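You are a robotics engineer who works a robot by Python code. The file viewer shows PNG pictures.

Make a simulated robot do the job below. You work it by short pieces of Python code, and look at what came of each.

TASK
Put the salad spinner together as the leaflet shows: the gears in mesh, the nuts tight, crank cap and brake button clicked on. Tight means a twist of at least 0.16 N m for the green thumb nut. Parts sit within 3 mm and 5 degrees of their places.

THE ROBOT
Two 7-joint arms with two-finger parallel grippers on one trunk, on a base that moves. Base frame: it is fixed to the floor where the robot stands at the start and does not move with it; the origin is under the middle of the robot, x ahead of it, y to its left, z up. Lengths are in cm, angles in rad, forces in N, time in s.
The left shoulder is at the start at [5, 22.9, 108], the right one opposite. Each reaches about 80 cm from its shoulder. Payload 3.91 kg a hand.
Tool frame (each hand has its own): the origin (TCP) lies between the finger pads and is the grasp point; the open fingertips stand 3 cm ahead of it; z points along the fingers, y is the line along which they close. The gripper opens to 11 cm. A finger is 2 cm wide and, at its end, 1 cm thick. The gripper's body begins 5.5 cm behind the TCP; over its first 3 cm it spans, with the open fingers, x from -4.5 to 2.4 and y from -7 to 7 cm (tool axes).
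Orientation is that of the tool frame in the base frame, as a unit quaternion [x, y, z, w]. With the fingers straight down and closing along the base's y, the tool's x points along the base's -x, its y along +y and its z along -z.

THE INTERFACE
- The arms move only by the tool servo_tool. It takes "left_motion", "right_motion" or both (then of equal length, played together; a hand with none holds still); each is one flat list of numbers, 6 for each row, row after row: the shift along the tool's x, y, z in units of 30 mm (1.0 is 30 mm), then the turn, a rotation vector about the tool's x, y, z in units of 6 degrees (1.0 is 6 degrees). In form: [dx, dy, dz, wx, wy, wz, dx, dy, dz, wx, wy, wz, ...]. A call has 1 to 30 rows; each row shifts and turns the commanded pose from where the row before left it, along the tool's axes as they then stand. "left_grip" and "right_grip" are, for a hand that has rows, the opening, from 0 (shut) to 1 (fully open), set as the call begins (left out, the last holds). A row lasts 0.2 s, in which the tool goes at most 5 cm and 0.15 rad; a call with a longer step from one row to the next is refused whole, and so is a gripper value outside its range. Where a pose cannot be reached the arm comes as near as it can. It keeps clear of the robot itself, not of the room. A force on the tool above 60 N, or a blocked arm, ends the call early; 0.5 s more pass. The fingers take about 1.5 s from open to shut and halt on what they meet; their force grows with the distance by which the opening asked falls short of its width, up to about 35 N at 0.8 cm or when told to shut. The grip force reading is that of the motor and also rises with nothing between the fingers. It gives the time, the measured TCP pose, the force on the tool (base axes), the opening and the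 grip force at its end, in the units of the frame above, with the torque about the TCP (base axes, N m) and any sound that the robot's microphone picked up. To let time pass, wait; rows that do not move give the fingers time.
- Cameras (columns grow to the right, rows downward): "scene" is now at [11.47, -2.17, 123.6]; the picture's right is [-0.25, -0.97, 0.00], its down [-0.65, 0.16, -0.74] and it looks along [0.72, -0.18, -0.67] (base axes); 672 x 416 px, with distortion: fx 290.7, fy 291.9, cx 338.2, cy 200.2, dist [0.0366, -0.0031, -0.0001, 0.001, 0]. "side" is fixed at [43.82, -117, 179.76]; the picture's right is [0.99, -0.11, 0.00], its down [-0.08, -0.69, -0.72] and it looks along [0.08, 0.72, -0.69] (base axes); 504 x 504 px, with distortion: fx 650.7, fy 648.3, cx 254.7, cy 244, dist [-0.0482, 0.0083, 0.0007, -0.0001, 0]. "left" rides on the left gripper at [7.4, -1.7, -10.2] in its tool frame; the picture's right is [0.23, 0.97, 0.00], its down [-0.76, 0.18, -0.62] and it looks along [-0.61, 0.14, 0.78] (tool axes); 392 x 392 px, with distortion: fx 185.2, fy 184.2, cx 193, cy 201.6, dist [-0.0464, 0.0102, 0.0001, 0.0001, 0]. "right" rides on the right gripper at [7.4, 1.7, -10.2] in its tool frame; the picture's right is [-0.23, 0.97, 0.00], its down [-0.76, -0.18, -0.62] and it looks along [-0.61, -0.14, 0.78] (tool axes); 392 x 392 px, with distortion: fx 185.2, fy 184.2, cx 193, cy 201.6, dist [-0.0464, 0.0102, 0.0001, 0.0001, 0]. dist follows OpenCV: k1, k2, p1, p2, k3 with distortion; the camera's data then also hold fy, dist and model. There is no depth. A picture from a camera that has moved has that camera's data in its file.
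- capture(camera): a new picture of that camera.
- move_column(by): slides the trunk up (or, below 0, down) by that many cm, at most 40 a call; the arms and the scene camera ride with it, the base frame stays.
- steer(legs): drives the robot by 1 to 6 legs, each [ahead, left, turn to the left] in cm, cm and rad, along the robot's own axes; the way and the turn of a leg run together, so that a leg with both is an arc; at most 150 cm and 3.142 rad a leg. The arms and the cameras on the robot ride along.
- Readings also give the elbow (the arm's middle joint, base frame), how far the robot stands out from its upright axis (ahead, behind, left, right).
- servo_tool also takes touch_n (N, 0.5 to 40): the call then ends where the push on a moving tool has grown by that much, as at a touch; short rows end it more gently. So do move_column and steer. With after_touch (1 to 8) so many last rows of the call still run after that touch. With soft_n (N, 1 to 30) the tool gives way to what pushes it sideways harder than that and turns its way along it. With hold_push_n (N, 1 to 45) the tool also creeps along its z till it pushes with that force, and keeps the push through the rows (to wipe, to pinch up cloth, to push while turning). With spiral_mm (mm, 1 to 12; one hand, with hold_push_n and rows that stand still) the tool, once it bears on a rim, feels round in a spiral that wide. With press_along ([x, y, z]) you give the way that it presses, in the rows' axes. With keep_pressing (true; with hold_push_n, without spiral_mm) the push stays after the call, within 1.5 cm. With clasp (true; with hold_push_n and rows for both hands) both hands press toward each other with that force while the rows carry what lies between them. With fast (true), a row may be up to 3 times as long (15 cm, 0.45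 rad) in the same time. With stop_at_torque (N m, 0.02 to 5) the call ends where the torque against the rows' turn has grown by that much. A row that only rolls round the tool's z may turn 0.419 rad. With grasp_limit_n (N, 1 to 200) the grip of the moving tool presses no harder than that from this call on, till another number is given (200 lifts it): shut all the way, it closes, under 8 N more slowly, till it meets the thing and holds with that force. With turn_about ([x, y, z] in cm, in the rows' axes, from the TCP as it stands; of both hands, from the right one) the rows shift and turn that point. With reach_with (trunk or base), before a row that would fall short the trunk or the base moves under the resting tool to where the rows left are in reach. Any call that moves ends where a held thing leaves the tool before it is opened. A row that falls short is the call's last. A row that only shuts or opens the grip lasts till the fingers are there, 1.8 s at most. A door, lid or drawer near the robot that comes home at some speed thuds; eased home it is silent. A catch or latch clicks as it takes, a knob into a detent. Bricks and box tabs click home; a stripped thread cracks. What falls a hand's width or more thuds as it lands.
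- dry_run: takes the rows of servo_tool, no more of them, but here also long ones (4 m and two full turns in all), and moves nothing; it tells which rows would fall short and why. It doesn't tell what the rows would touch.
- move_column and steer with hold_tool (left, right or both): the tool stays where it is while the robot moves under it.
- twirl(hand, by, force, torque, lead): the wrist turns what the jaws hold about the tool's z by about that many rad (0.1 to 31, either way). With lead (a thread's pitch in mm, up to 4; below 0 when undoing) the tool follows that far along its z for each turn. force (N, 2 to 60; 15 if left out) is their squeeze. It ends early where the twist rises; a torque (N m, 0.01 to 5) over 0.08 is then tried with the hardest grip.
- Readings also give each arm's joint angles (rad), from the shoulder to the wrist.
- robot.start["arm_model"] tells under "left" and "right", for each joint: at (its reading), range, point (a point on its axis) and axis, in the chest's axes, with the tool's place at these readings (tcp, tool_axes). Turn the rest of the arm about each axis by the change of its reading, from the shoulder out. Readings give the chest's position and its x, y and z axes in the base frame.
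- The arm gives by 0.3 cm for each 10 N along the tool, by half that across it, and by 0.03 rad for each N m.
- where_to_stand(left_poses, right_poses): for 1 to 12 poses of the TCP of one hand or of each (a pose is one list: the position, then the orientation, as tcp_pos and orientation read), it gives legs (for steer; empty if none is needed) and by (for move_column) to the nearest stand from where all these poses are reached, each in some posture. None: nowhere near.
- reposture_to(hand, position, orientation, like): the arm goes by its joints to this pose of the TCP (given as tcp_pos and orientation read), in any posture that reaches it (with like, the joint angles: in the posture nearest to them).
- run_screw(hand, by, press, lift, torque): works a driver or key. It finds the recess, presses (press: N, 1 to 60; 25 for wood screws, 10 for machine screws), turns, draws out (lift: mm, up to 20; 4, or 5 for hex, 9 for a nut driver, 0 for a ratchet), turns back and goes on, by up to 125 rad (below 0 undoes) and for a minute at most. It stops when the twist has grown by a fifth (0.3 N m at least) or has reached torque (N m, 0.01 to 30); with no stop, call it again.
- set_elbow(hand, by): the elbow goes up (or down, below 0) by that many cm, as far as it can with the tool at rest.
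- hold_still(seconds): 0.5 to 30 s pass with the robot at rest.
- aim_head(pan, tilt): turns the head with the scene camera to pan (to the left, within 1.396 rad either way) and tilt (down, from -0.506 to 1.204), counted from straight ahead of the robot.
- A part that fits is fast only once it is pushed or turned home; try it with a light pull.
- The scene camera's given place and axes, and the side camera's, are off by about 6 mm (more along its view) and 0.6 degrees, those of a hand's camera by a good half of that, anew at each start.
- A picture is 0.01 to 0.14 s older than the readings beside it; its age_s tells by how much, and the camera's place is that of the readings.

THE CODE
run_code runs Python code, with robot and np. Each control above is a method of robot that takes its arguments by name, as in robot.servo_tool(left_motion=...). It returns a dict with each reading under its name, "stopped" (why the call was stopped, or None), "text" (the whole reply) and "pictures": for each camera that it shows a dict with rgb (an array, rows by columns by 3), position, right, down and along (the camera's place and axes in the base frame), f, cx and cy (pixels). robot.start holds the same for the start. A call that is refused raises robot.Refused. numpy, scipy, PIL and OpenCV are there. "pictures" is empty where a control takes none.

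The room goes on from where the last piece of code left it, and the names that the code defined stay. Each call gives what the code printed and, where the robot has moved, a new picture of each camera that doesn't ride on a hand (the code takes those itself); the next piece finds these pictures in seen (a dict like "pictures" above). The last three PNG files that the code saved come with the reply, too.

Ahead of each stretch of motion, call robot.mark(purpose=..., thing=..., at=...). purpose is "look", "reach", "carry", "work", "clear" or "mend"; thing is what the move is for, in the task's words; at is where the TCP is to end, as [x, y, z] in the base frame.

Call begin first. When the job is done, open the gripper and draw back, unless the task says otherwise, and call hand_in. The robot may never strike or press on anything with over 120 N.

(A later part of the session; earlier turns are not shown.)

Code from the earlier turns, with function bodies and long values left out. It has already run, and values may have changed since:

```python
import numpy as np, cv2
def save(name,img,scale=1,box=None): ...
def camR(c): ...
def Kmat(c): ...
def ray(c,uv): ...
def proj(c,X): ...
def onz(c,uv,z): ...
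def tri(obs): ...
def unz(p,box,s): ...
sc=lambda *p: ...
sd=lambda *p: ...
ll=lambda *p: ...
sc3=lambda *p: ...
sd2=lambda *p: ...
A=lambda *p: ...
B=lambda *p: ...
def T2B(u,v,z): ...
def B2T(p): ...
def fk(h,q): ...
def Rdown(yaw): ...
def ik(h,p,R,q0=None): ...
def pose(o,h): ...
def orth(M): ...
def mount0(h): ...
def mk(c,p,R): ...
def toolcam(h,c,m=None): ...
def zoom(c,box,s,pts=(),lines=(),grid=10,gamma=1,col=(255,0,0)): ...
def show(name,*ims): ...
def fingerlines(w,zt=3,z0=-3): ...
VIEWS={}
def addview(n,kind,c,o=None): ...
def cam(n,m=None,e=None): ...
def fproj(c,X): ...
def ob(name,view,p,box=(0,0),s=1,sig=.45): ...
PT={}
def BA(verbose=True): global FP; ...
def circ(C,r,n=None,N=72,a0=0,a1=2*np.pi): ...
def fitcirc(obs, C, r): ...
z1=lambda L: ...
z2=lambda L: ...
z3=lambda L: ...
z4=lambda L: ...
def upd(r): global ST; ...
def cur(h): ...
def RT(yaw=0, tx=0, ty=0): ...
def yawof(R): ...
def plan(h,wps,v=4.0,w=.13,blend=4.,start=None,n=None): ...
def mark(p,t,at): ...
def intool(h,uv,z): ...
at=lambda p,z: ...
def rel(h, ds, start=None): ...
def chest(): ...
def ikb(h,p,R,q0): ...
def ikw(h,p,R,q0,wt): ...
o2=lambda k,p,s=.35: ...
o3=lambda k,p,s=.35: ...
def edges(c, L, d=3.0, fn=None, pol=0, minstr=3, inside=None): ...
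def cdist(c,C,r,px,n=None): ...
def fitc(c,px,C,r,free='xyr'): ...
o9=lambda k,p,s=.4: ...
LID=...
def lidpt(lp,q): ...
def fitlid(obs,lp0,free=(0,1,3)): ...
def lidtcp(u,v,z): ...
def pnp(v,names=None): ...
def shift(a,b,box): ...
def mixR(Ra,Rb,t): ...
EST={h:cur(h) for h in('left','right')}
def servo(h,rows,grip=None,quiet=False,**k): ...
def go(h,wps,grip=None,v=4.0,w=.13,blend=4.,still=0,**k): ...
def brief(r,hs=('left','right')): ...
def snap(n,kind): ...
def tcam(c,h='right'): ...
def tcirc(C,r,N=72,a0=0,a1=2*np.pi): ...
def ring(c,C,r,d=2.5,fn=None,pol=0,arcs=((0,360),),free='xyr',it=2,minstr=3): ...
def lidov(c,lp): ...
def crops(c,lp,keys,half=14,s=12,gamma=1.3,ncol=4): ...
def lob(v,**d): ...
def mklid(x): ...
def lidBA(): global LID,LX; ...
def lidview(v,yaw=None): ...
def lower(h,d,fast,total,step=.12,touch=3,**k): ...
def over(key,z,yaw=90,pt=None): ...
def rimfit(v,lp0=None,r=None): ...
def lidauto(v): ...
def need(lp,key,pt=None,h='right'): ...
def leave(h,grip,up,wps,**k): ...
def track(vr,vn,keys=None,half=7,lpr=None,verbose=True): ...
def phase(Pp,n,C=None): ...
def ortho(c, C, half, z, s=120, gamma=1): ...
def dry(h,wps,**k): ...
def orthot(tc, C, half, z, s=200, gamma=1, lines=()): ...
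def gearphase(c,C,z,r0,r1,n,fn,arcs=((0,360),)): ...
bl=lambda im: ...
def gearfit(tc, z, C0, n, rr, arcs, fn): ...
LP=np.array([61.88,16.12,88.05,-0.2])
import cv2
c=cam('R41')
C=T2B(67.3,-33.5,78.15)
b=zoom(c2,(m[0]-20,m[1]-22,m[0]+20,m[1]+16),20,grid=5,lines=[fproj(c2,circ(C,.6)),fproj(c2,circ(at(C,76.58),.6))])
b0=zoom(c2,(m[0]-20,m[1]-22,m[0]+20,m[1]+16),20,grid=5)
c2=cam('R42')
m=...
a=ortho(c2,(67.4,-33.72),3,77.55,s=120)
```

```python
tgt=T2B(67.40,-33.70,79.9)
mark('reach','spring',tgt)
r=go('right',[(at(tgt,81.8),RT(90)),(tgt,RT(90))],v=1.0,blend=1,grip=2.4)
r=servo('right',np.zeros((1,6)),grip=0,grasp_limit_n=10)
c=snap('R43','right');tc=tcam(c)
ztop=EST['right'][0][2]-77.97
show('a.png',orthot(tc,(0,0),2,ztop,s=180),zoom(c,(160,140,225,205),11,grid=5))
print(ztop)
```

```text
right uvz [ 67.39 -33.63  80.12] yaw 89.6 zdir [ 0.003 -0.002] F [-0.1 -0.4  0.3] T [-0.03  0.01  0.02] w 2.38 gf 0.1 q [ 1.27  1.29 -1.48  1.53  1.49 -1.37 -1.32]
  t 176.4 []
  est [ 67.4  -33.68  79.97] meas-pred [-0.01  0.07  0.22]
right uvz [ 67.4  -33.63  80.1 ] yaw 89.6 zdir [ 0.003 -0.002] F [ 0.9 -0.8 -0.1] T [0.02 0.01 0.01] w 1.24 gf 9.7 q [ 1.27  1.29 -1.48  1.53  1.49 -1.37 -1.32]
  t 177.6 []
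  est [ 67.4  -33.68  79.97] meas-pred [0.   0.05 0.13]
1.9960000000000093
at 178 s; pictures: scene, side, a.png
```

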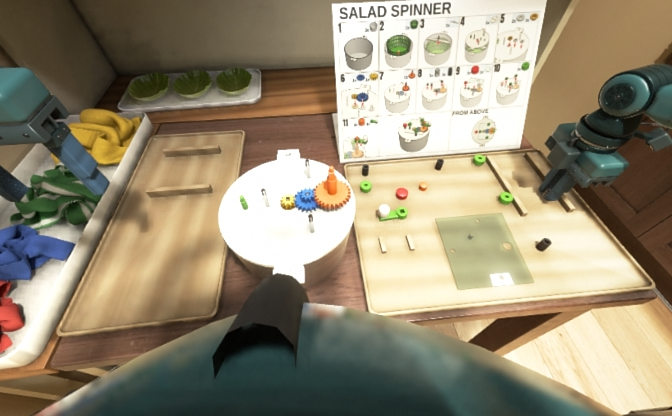

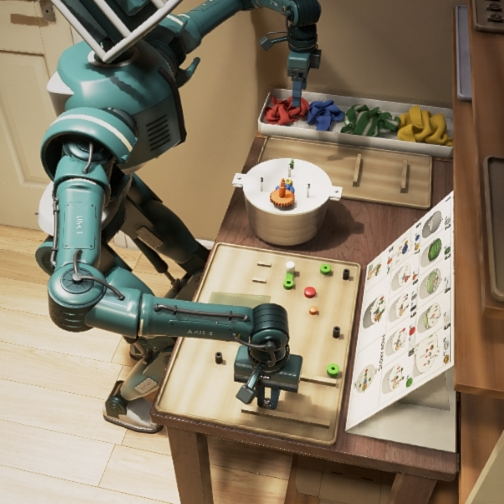

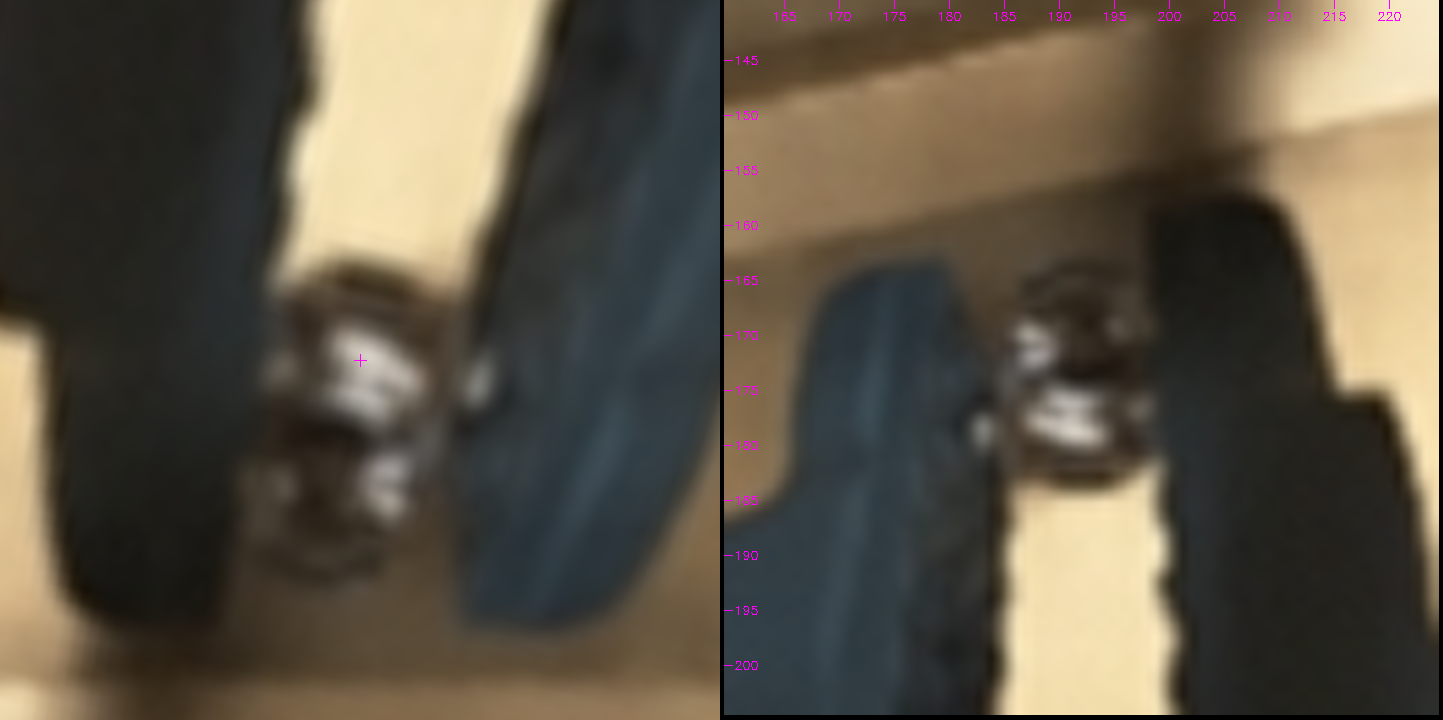

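```python
part_t=np.array([.05,-.02,3.4])
q,R=over('brake',94.5)
mark('carry','spring',at(q,91.45))
p=EST['right'][0]
r=go('right',[(at(p,86),R),(T2B(64.5,-3,99.8),R),(at(q,99.8),R),(q,R)],v=4.0,blend=5)
c=snap('R44','right')
show('a.png',cv2.resize(c['rgb'],None,fx=2,fy=2,interpolation=cv2.INTER_CUBIC),zoom(c,(160,135,225,200),12,grid=5,pts=[fproj(c,lidpt(LP,k)) for k in('brake','braketip')]))
show('b.png',crops(c,LP,['brake','postL','postN','postF','pinB','hole','lugN','lugF']))
```

```text
right uvz [61.86 22.45 94.36] yaw 90.1 zdir [ 0.002 -0.001] F [ 0.5 -0.   0.6] T [-0.03  0.03  0.  ] w 1.25 gf 9.4 q [ 1.67 -0.   -1.5   1.53  1.66 -1.65 -0.03]
  t 181.9 []
  est [61.88 22.42 94.46] meas-pred [-0.02  0.05 -0.14]
at 182 s; pictures: scene, side, a.png, b.png
```

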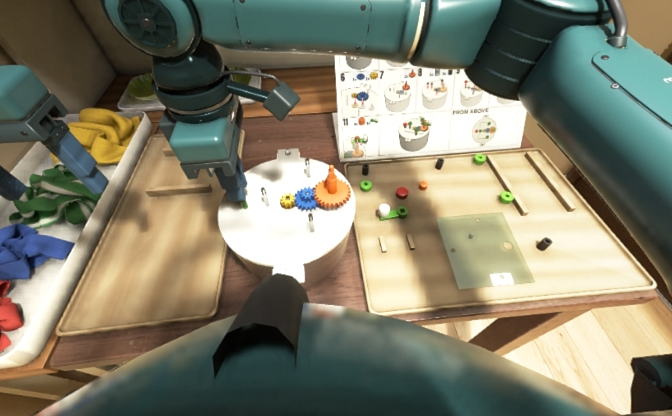

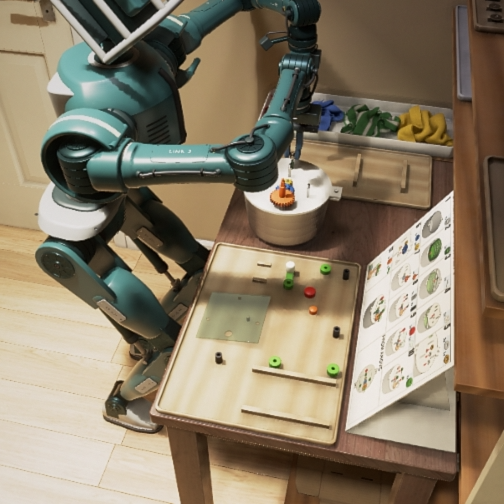

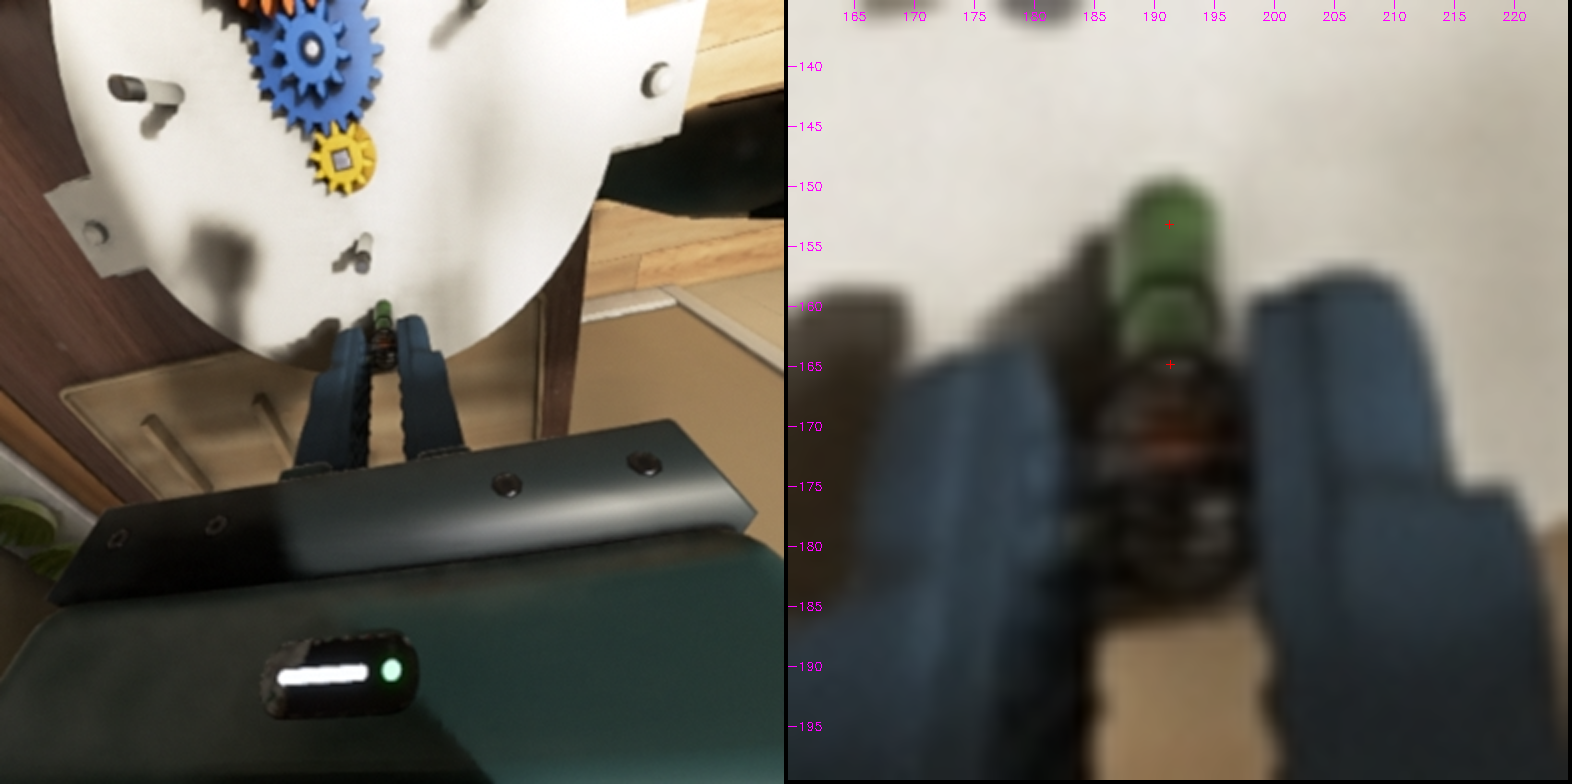

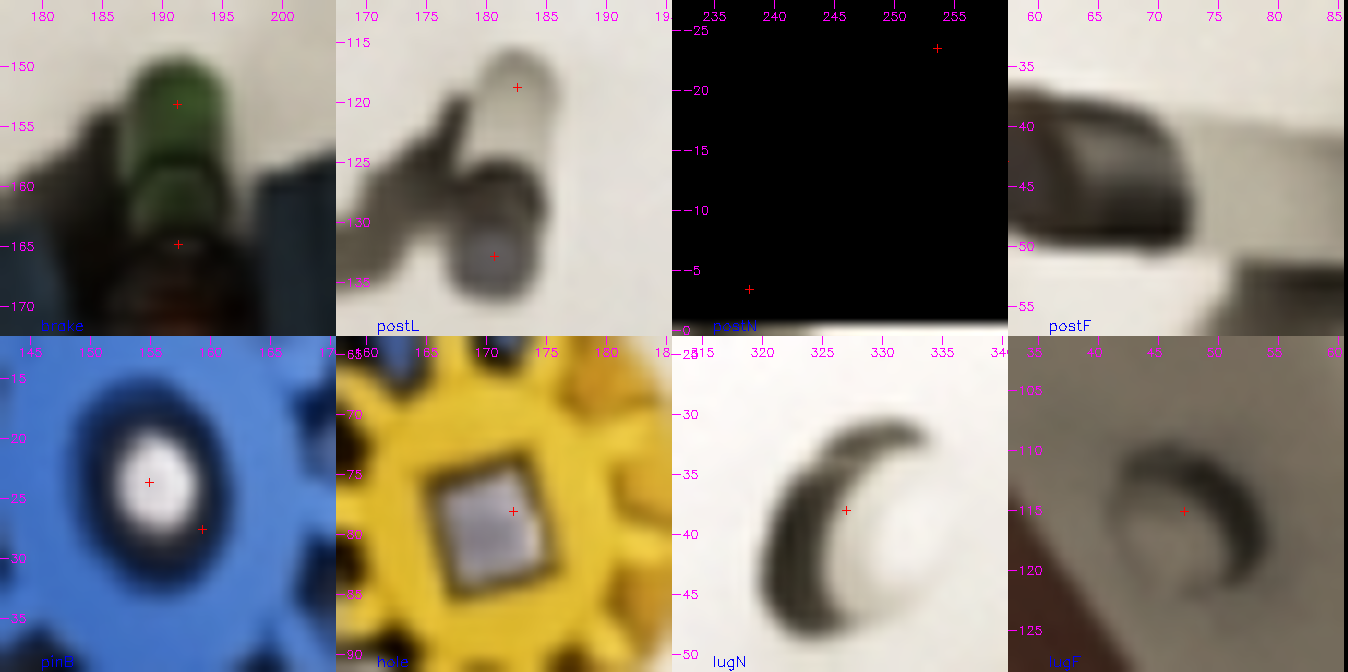

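```python
lob('R44',brake=(191.2,153.3),postLtip=(180.6,132.9),postL=(182.6,118.8),pinBtip=(155.4,23.6))
lp=lidview('R44');d=need(lp,'brake');d=need(LP,'brake')
r=lower('right',(d[0],d[1]),.6,3.3,step=.16,touch=2.5)
c=snap('R45','right')
show('a.png',cv2.resize(c['rgb'],None,fx=2,fy=2,interpolation=cv2.INTER_CUBIC),zoom(c,(160,135,225,200),12,grid=5,pts=[fproj(c,lidpt(LP,k)) for k in('brake','braketip')]))
```

```text
R44 lid [61.868 16.121 88.053 -0.469] err 0.04
part [61.9  22.37 91.06] need [ 0.021 -0.012 -3.005]
part [61.9  22.37 91.06] need [ 0.004 -0.013 -3.008]
right uvz [61.78 22.42 91.52] yaw 90.1 zdir [ 0.002 -0.001] F [-0.1 -0.1 -0.3] T [ 0.03 -0.01  0.01] w 1.25 gf 9.0 q [ 1.62  0.   -1.53  1.54  1.61 -1.61 -0.02]
  t 186.1 ["stopped in row 19 (right hand): the force on the tool changed by as much as was asked; the commanded pose now lies on the row's line, as far along as the tool got"]
  est [61.78 22.42 91.52] meas-pred [-0.1   0.02  0.36]
  went down 2.94
at 186 s; pictures: scene, side, a.png
```

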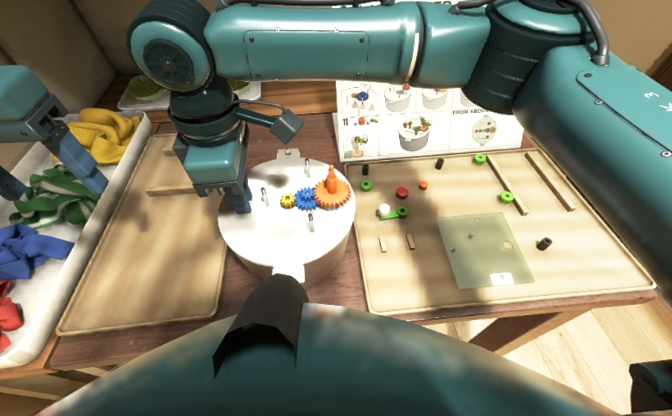

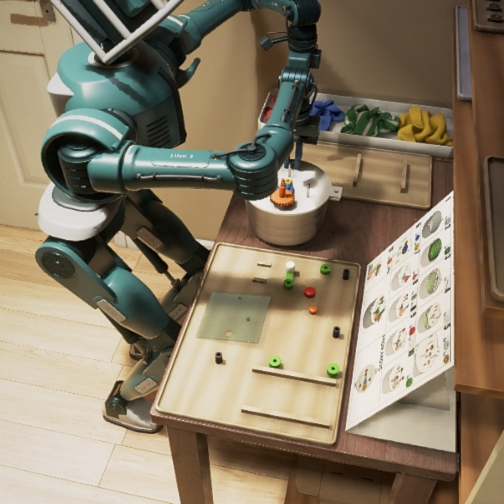

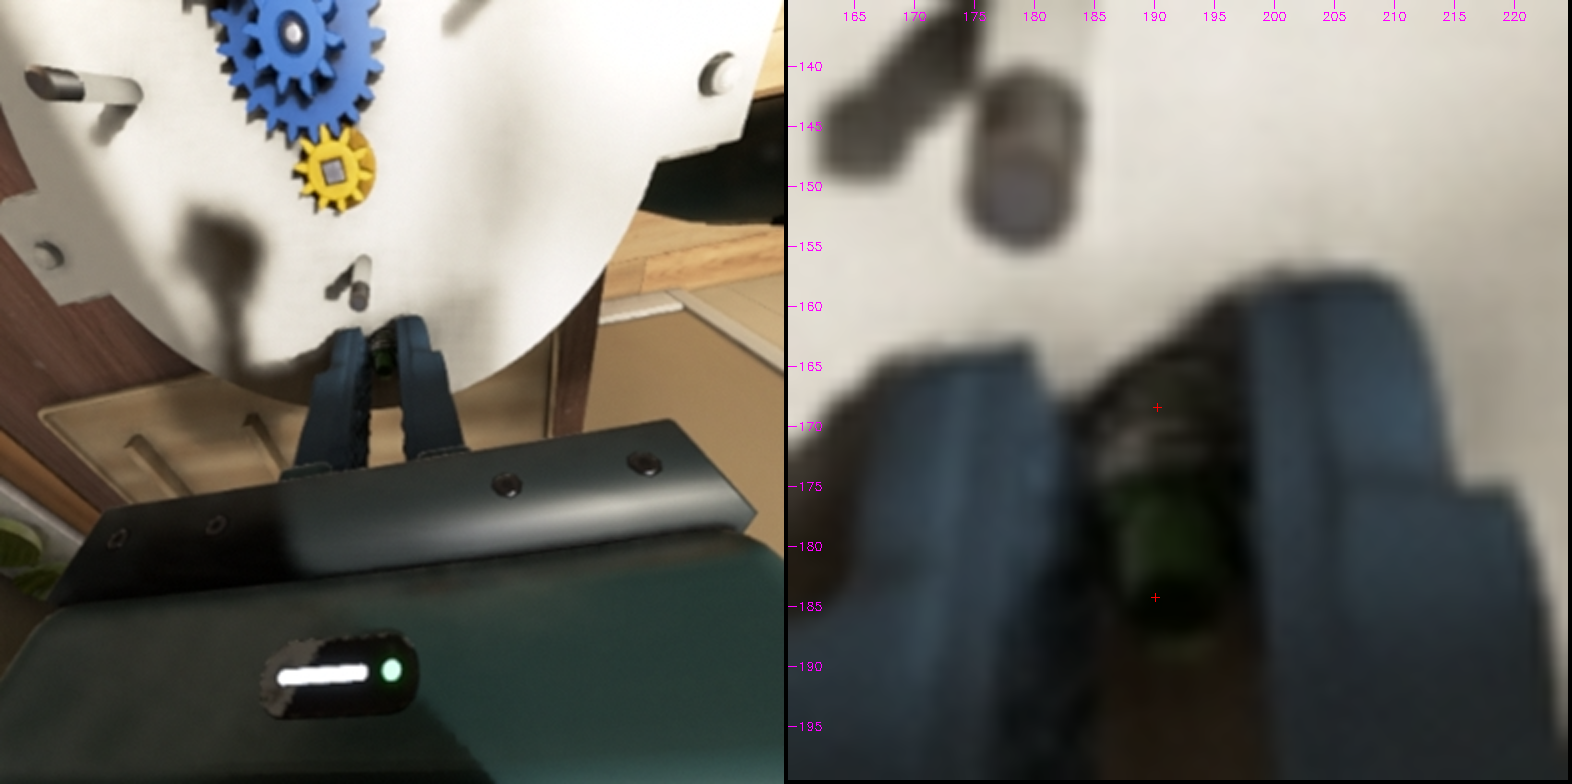

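```python
p,R=EST['right']
mark('clear','spring',at(p,96))
r=leave('right',2.3,4.6,[],v=2.5)
tgt=T2B(77.6,1.1,83.6)
mark('reach','black spacer',tgt)
r=go('right',[(T2B(75.5,3,96.5),RT(90)),(at(tgt,88),RT(90)),(tgt,RT(90))],v=4.0,blend=5)
c=snap('R46','right')
C=T2B(77.65,1.1,78.75);m=fproj(c,C).astype(int)
b=zoom(c,(m[0]-20,m[1]-24,m[0]+20,m[1]+16),19,grid=5,lines=[fproj(c,circ(C,.65)),fproj(c,circ(at(C,76.58),.65))])
show('a.png',cv2.resize(c['rgb'],None,fx=2,fy=2,interpolation=cv2.INTER_CUBIC),b)
```

```text
right uvz [61.82 22.27 96.05] yaw 90.1 zdir [ 0.002 -0.001] F [ 0.3 -0.1  0.9] T [0.04 0.   0.02] w 2.25 gf 0.0 q [ 1.68 -0.01 -1.46  1.52  1.68 -1.69 -0.03]
  t 187.7 []
  est [61.79 22.38 96.1 ] meas-pred [ 0.04 -0.15 -0.07]
right uvz [77.64  1.18 83.54] yaw 90.2 zdir [-0.001 -0.004] F [-0.  -0.2 -0.3] T [ 0.02  0.02 -0.04] w 2.25 gf 0.1 q [ 1.46  0.43 -1.56  1.31  1.48 -1.52 -0.69]
  t 190.3 []
  est [77.61  1.12 83.58] meas-pred [ 0.04  0.08 -0.06]
at 190 s; pictures: scene, side, a.png
```

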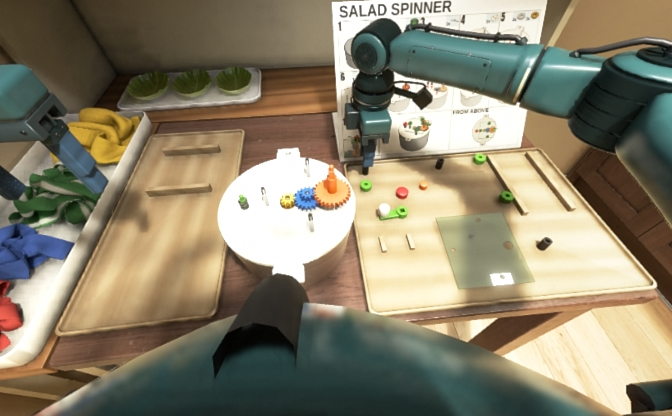

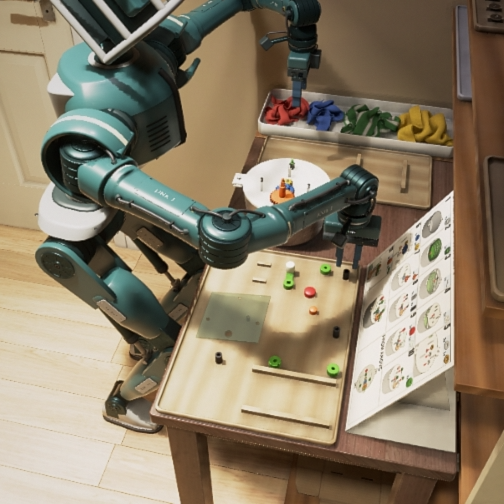

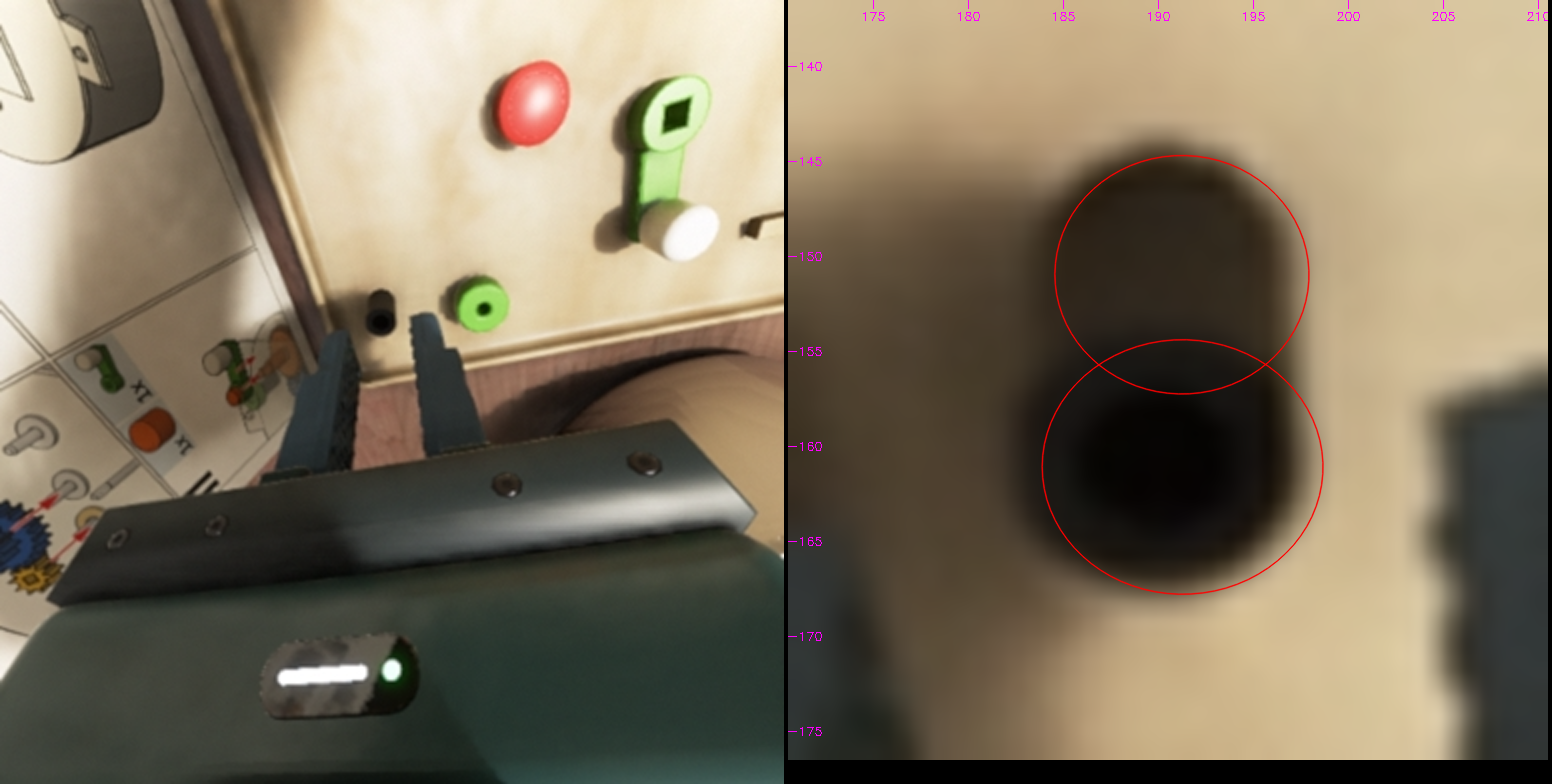

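```python
X=onz(c,np.array([190.3,160.9]),78.75);print(B2T(X))
tgt=at(X,80.55)
mark('reach','black spacer',tgt)
r=go('right',[(at(tgt,82.4),RT(90)),(tgt,RT(90))],v=1.0,blend=1)
r=servo('right',np.zeros((1,6)),grip=0,grasp_limit_n=15)
c=snap('R47','right');tc=tcam(c)
ztop=EST['right'][0][2]-78.75;zb=EST['right'][0][2]-76.58
show('a.png',orthot(tc,(0,0),2,ztop,s=180,gamma=.6,lines=[circ(np.array([0,0,0.]),.65)[:,:2]]),orthot(tc,(0,0),2,zb,s=180,gamma=.6,lines=[circ(np.array([0,0,0.]),.65)[:,:2]]))
print(ztop,zb)
```

```text
[77.725  1.048 78.75 ]
right uvz [77.73  1.12 80.6 ] yaw 90.2 zdir [ 0.    -0.003] F [ 0.6  0.1 -0.3] T [ 0.01 -0.01  0.02] w 2.25 gf 0.1 q [ 1.42  0.42 -1.59  1.28  1.46 -1.45 -0.7 ]
  t 191.6 []
  est [77.73  1.07 80.56] meas-pred [0.01 0.07 0.05]
right uvz [77.73  1.13 80.59] yaw 90.2 zdir [ 0.003 -0.002] F [-0.   0.4  0.4] T [-0.02 -0.03  0.01] w 1.29 gf 11.0 q [ 1.42  0.42 -1.59  1.28  1.46 -1.45 -0.7 ]
  t 192.9 []
  est [77.73  1.07 80.56] meas-pred [0.   0.06 0.03]
1.8149999999999977 3.9849999999999994
at 193 s; pictures: scene, side, a.png
```

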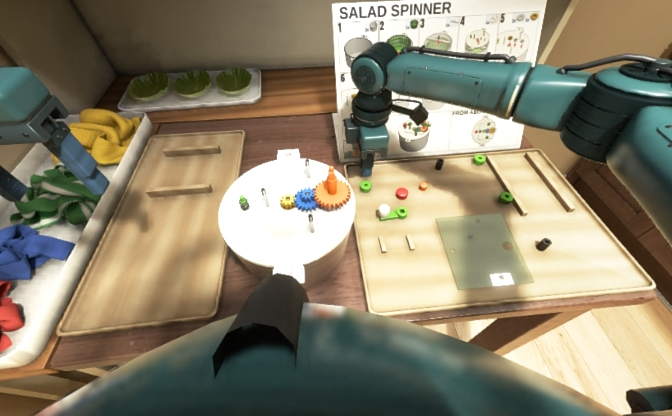

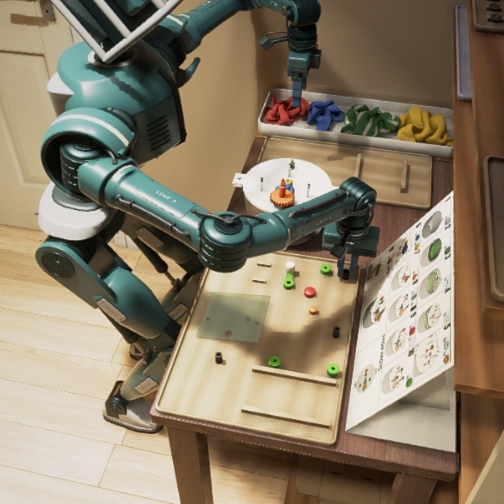

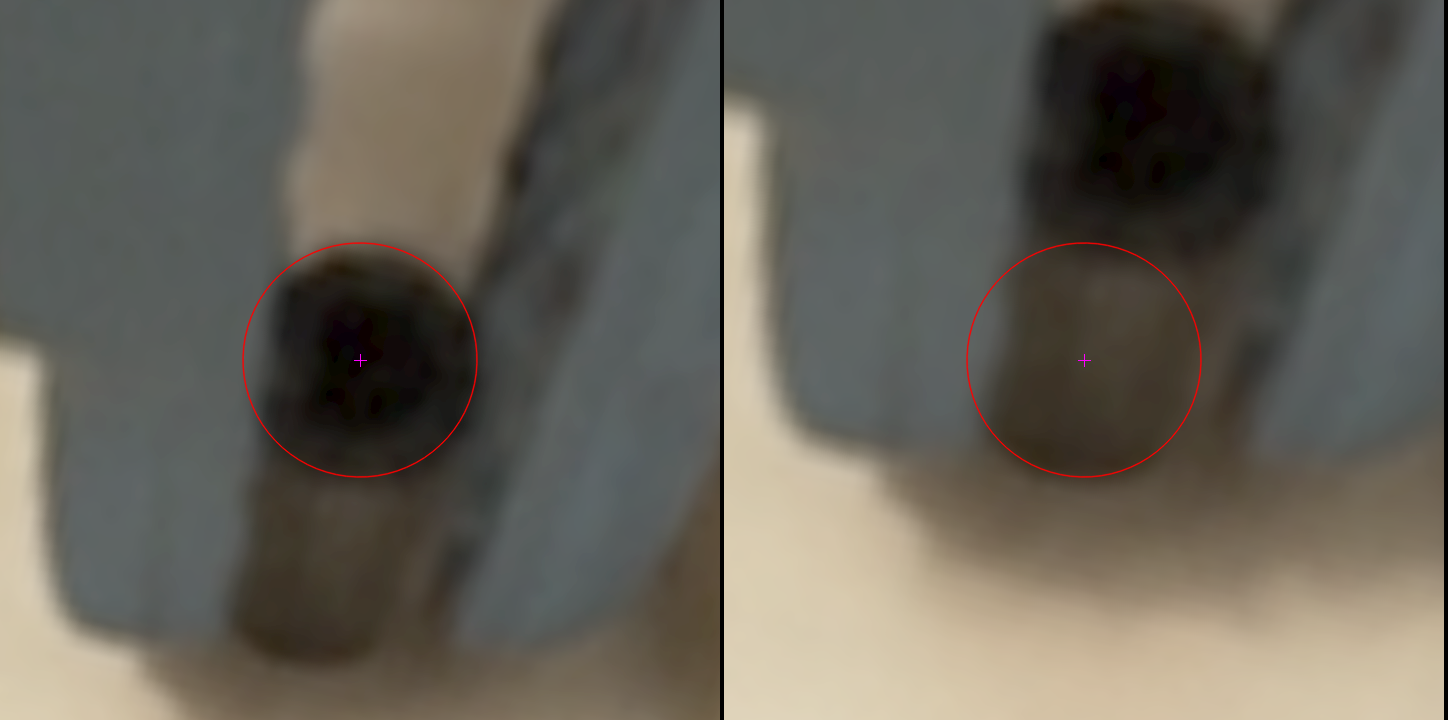

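```python
part_t=np.array([.01,-.02,3.98])
q,R=over('postL',96.25)
mark('carry','black spacer',at(q,92.05))
p=EST['right'][0]
r=go('right',[(at(p,87),R),(T2B(75.5,3.6,98),R),(at(q,98.2),R),(q,R)],v=4.0,blend=4)
c=snap('R48','right')
show('a.png',cv2.resize(c['rgb'],None,fx=2,fy=2,interpolation=cv2.INTER_CUBIC),zoom(c,(160,125,225,190),12,grid=5,pts=[fproj(c,lidpt(LP,k)) for k in('postL','postLtip')]))
show('b.png',crops(c,LP,['postL','pinB','lugN','lugF']))
print({k:fproj(c,lidpt(LP,k)).round(1) for k in LID})
```

```text
right uvz [61.81 19.09 96.36] yaw 90.0 zdir [-0.001 -0.002] F [ 1.3 -0.4  0.3] T [-0.02  0.    0.  ] w 1.28 gf 13.6 q [ 1.68  0.1  -1.46  1.62  1.69 -1.69 -0.03]
  t 195.5 []
  est [61.85 19.14 96.28] meas-pred [-0.06 -0.06  0.11]
{'hole': array([183.8, 116.3]), 'pinB': array([174.9,  80.4]), 'pinBtip': array([173.2,  83. ]), 'pinO': array([161.1,  25.3]), 'pinOtip': array([157.8,  21.9]), 'postL': array([191.3, 146.4]), 'postLtip': array([191.4, 162.4]), 'postN': array([236.6,  59.4]), 'postNtip': array([247.5,  60.4]), 'postF': array([116.6,  92.8]), 'postFtip': array([100.8, 100.9]), 'brake': array([197.8, 172.8]), 'braketip': array([198.5, 184.3]), 'lugN': array([307. ,  87.4]), 'lugF': array([ 79.5, 143.3])}
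at 196 s; pictures: scene, side, a.png, b.png
```

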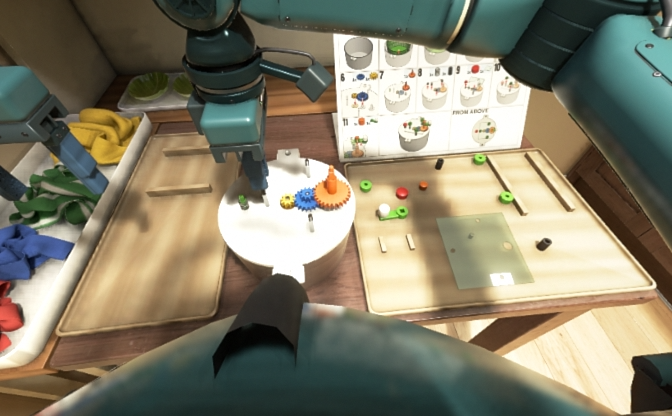

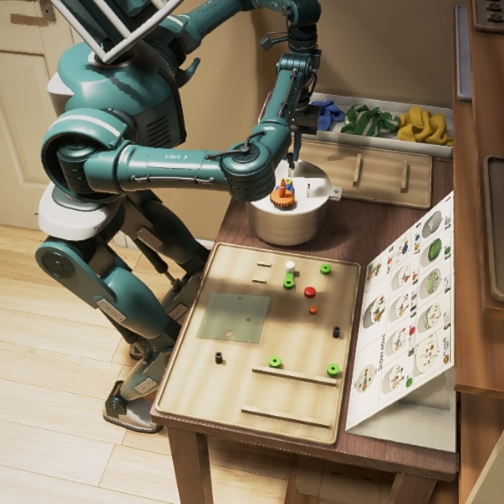

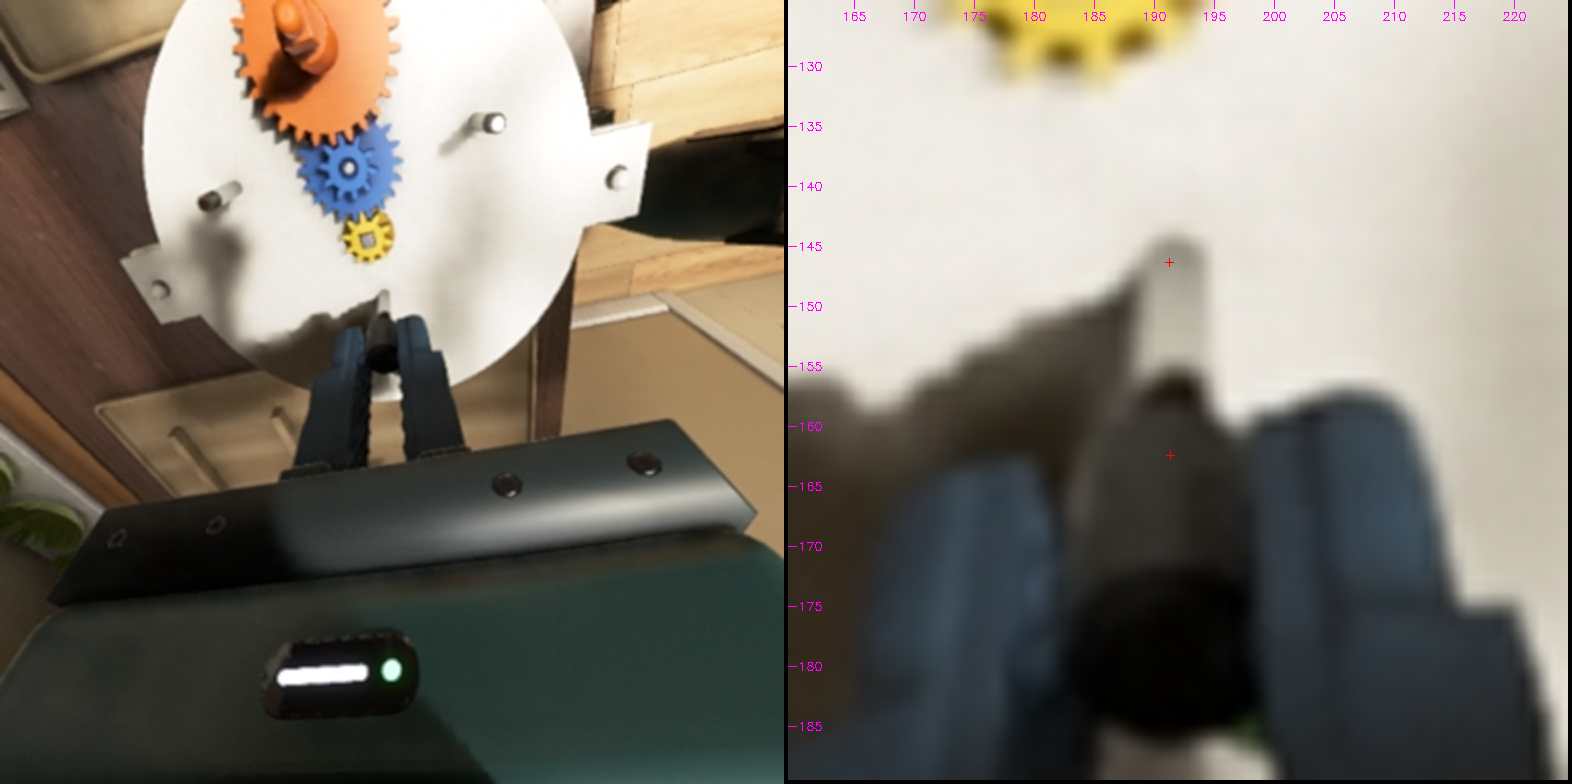

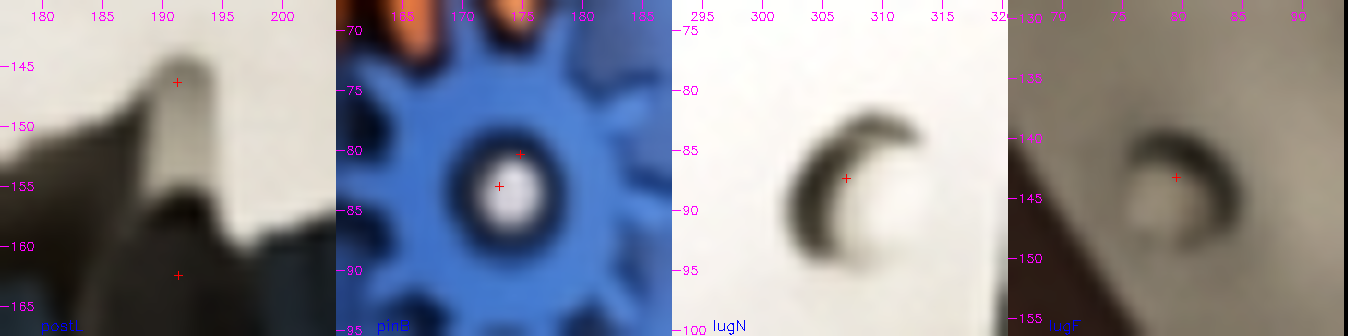

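```python
show('b.png',crops(c,LP,['postN','postF'],half=16,s=20,ncol=2))
o=track('R12','R48',keys=['postNtip','postFtip','lugN','lugF','postN','postF']);print(o)
o=track('R17','R48',keys=['postNtip','postFtip','lugN','lugF','postN','postF']);print(o)
```

```text
postN [235.9  60.6] [-0.  -0.7] ncc 0.71
  postNtip [247.5  63. ] [1.1 0.4] ncc 0.69
  postF [119.4  95.3] [2.8 0.4] ncc 0.75
  postFtip [102.4 102.8] [ 1.3 -0.6] ncc 0.78
  lugN [307.7  88.6] [ 1.  -0.5] ncc 0.98
  lugF [ 79.6 143.8] [-0.4 -0.9] ncc 0.88
{'lugN': array([307.69,  88.63])}
  postN [238.2  58.8] [ 2.9 -3. ] ncc 0.66
  postNtip [244.3  66.2] [-1.5  3.1] ncc 0.69
  postF [115.8  90.8] [-0.3 -4.4] ncc 0.65
  postFtip [102.2 102.6] [ 1.9 -1.1] ncc 0.43
  lugN [307.4  88.2] [ 1.5 -1.5] ncc 0.96
  lugF [ 79.3 143.7] [-0.4 -1.7] ncc 0.83
{'lugN': array([307.397,  88.19 ])}
at 196 s; pictures: b.png
```

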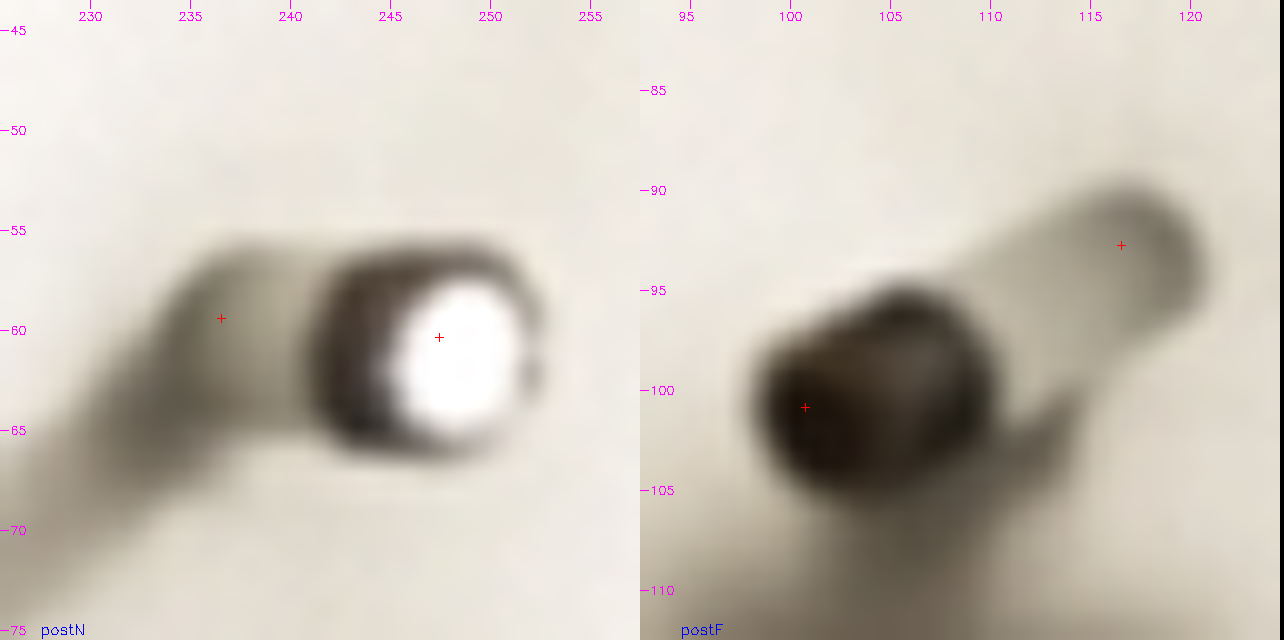

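```python
lob('R48',postNtip=(248.4,61.3),postFtip=(101.6,101.5),pinBtip=(174.0,83.7),postL=(191.5,147.0),postF=(117.2,93.6))
lp=lidview('R48');d=need(lp,'postL')
r=lower('right',(d[0],d[1]),.5,4.45,step=.2,touch=2.5)
c=snap('R49','right')
show('a.png',cv2.resize(c['rgb'],None,fx=2,fy=2,interpolation=cv2.INTER_CUBIC),zoom(c,(160,135,225,200),12,grid=5,pts=[fproj(c,lidpt(LP,k)) for k in('postL','postLtip')]))
```

```text
R48 lid [61.839 16.179 88.079 -0.257] err 0.10
part [61.87 19.13 92.3 ] need [-0.02   0.08  -4.224]
right uvz [61.88 19.28 94.41] yaw 90.0 zdir [-0.001 -0.002] F [0.1 0.4 0.2] T [-0.01  0.01 -0.01] w 1.28 gf 13.4 q [ 1.65  0.1  -1.48  1.63  1.66 -1.67 -0.02]
  t 198.0 ["stopped in row 10 (right hand): the force on the tool changed by as much as was asked; the commanded pose now lies on the row's line, as far along as the tool got"]
  est [61.88 19.28 94.41] meas-pred [0.04 0.07 2.58]
  went down 1.87
at 198 s; pictures: scene, side, a.png
```

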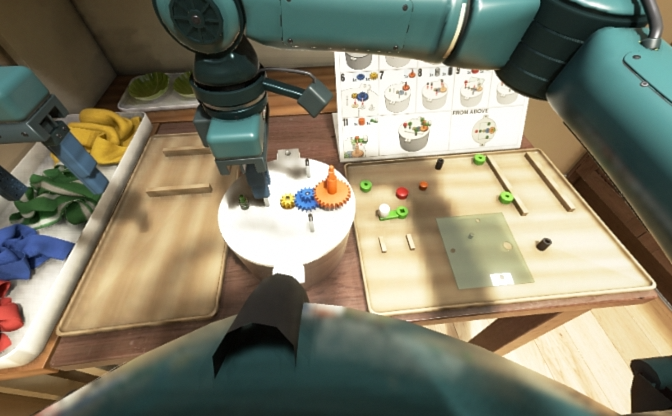

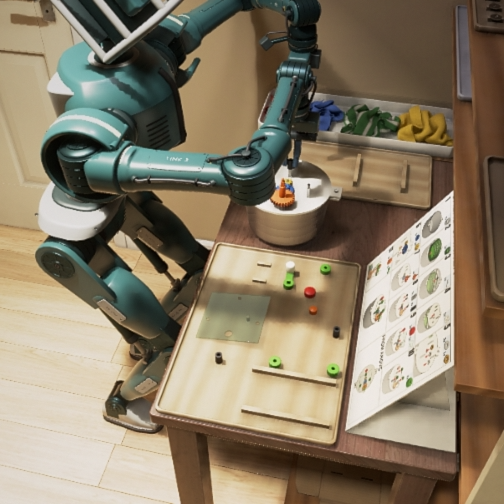

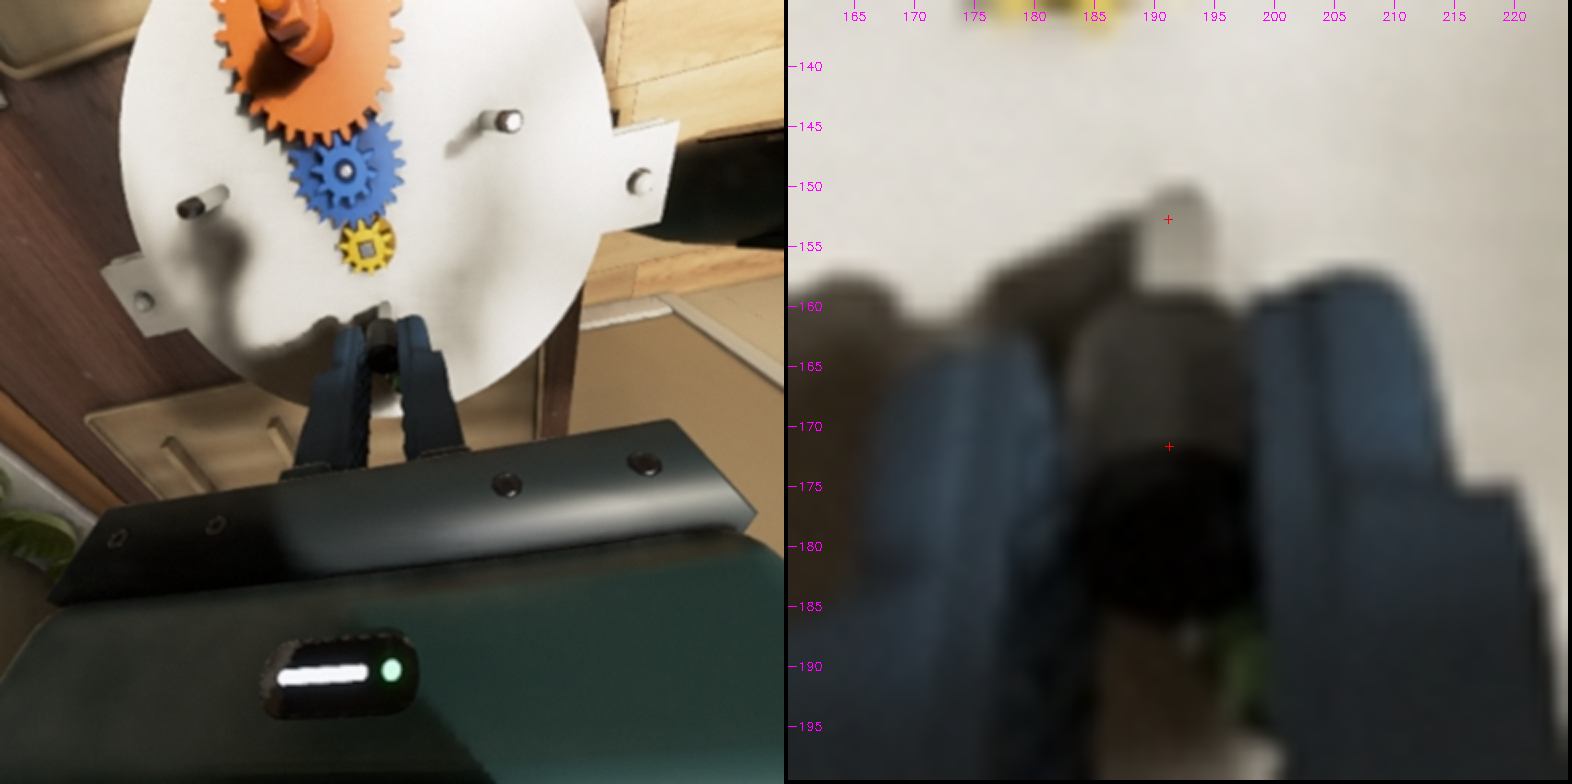

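```python
o=track('R48','R49');lob('R49',**{k:tuple(v) for k,v in o.items()})
lp=lidview('R49');d=need(lp,'postL')
a=[zoom(cam(n),(175,145,210,192),16,grid=5,gamma=.6) for n in('R47','R48','R49')]
show('a.png',*a)
print(r['text'])
```

```text
postNtip [256.3  60.4] [-0.5  1.4] ncc 0.99
  postFtip [ 91.5 104.9] [ 1.9 -0.1] ncc 0.99
  pinBtip [172.5  85.1] [0.8 0.5] ncc 0.99
  postL [191.6 151.6] [ 0.2 -1.8] ncc 0.90
  postF [110.8  95.9] [1.7 0.3] ncc 0.92
R49 lid [61.823 16.235 87.853 -0.398] err 0.29
part [61.89 19.27 90.43] need [-0.049 -0.005 -2.577]
time: 198.0
left_tcp_pos: [70.05, 19.8, 98.74]
left_orientation: [0.158, 0.987, 0.0, 0.0]
left_wrist_force: [-0.2, -0.2, 0.4]
left_torque: [0.02, 0.01, 0.02]
left_grip_width: 7.51
left_gripper_force: 0.1
left_joint angles: [1.829, 1.159, -1.518, 2.094, -1.332, 1.768, -2.182]
left_elbow: [59.84, 47.45, 111.52]
right_tcp_pos: [64.8, -1.29, 94.41]
right_orientation: [-0.584, 0.811, 0.0, -0.001]
right_wrist_force: [0.2, 0.4, 0.2]
right_torque: [-0.01, 0.01, -0.01]
right_grip_width: 1.28
right_gripper_force: 13.4
right_joint angles: [1.653, 0.099, -1.478, 1.632, 1.66, -1.667, -0.024]
right_elbow: [52.79, -28.63, 110.43]
right joints allow a turn about the tool's z of: [2.967, -2.967]
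trunk travel left (down, up): [-29.7, 20.6]
robot x, y, heading: [26.34, 5.32, -0.321]
stands out: [44.4, 29.5, 56.8, 29.5]
chest position: [26.21, 5.28, 107.76]
chest axes: [[0.9499, -0.3125, 0.0], [0.3125, 0.9499, 0.0], [0.0, 0.0, 1.0]]
head pan, tilt: [-0.119, 0.878]
stopped in row 10 (right hand): the force on the tool changed by as much as was asked; the commanded pose now lies on the row's line, as far along as the tool got
at 198 s; pictures: a.png
```

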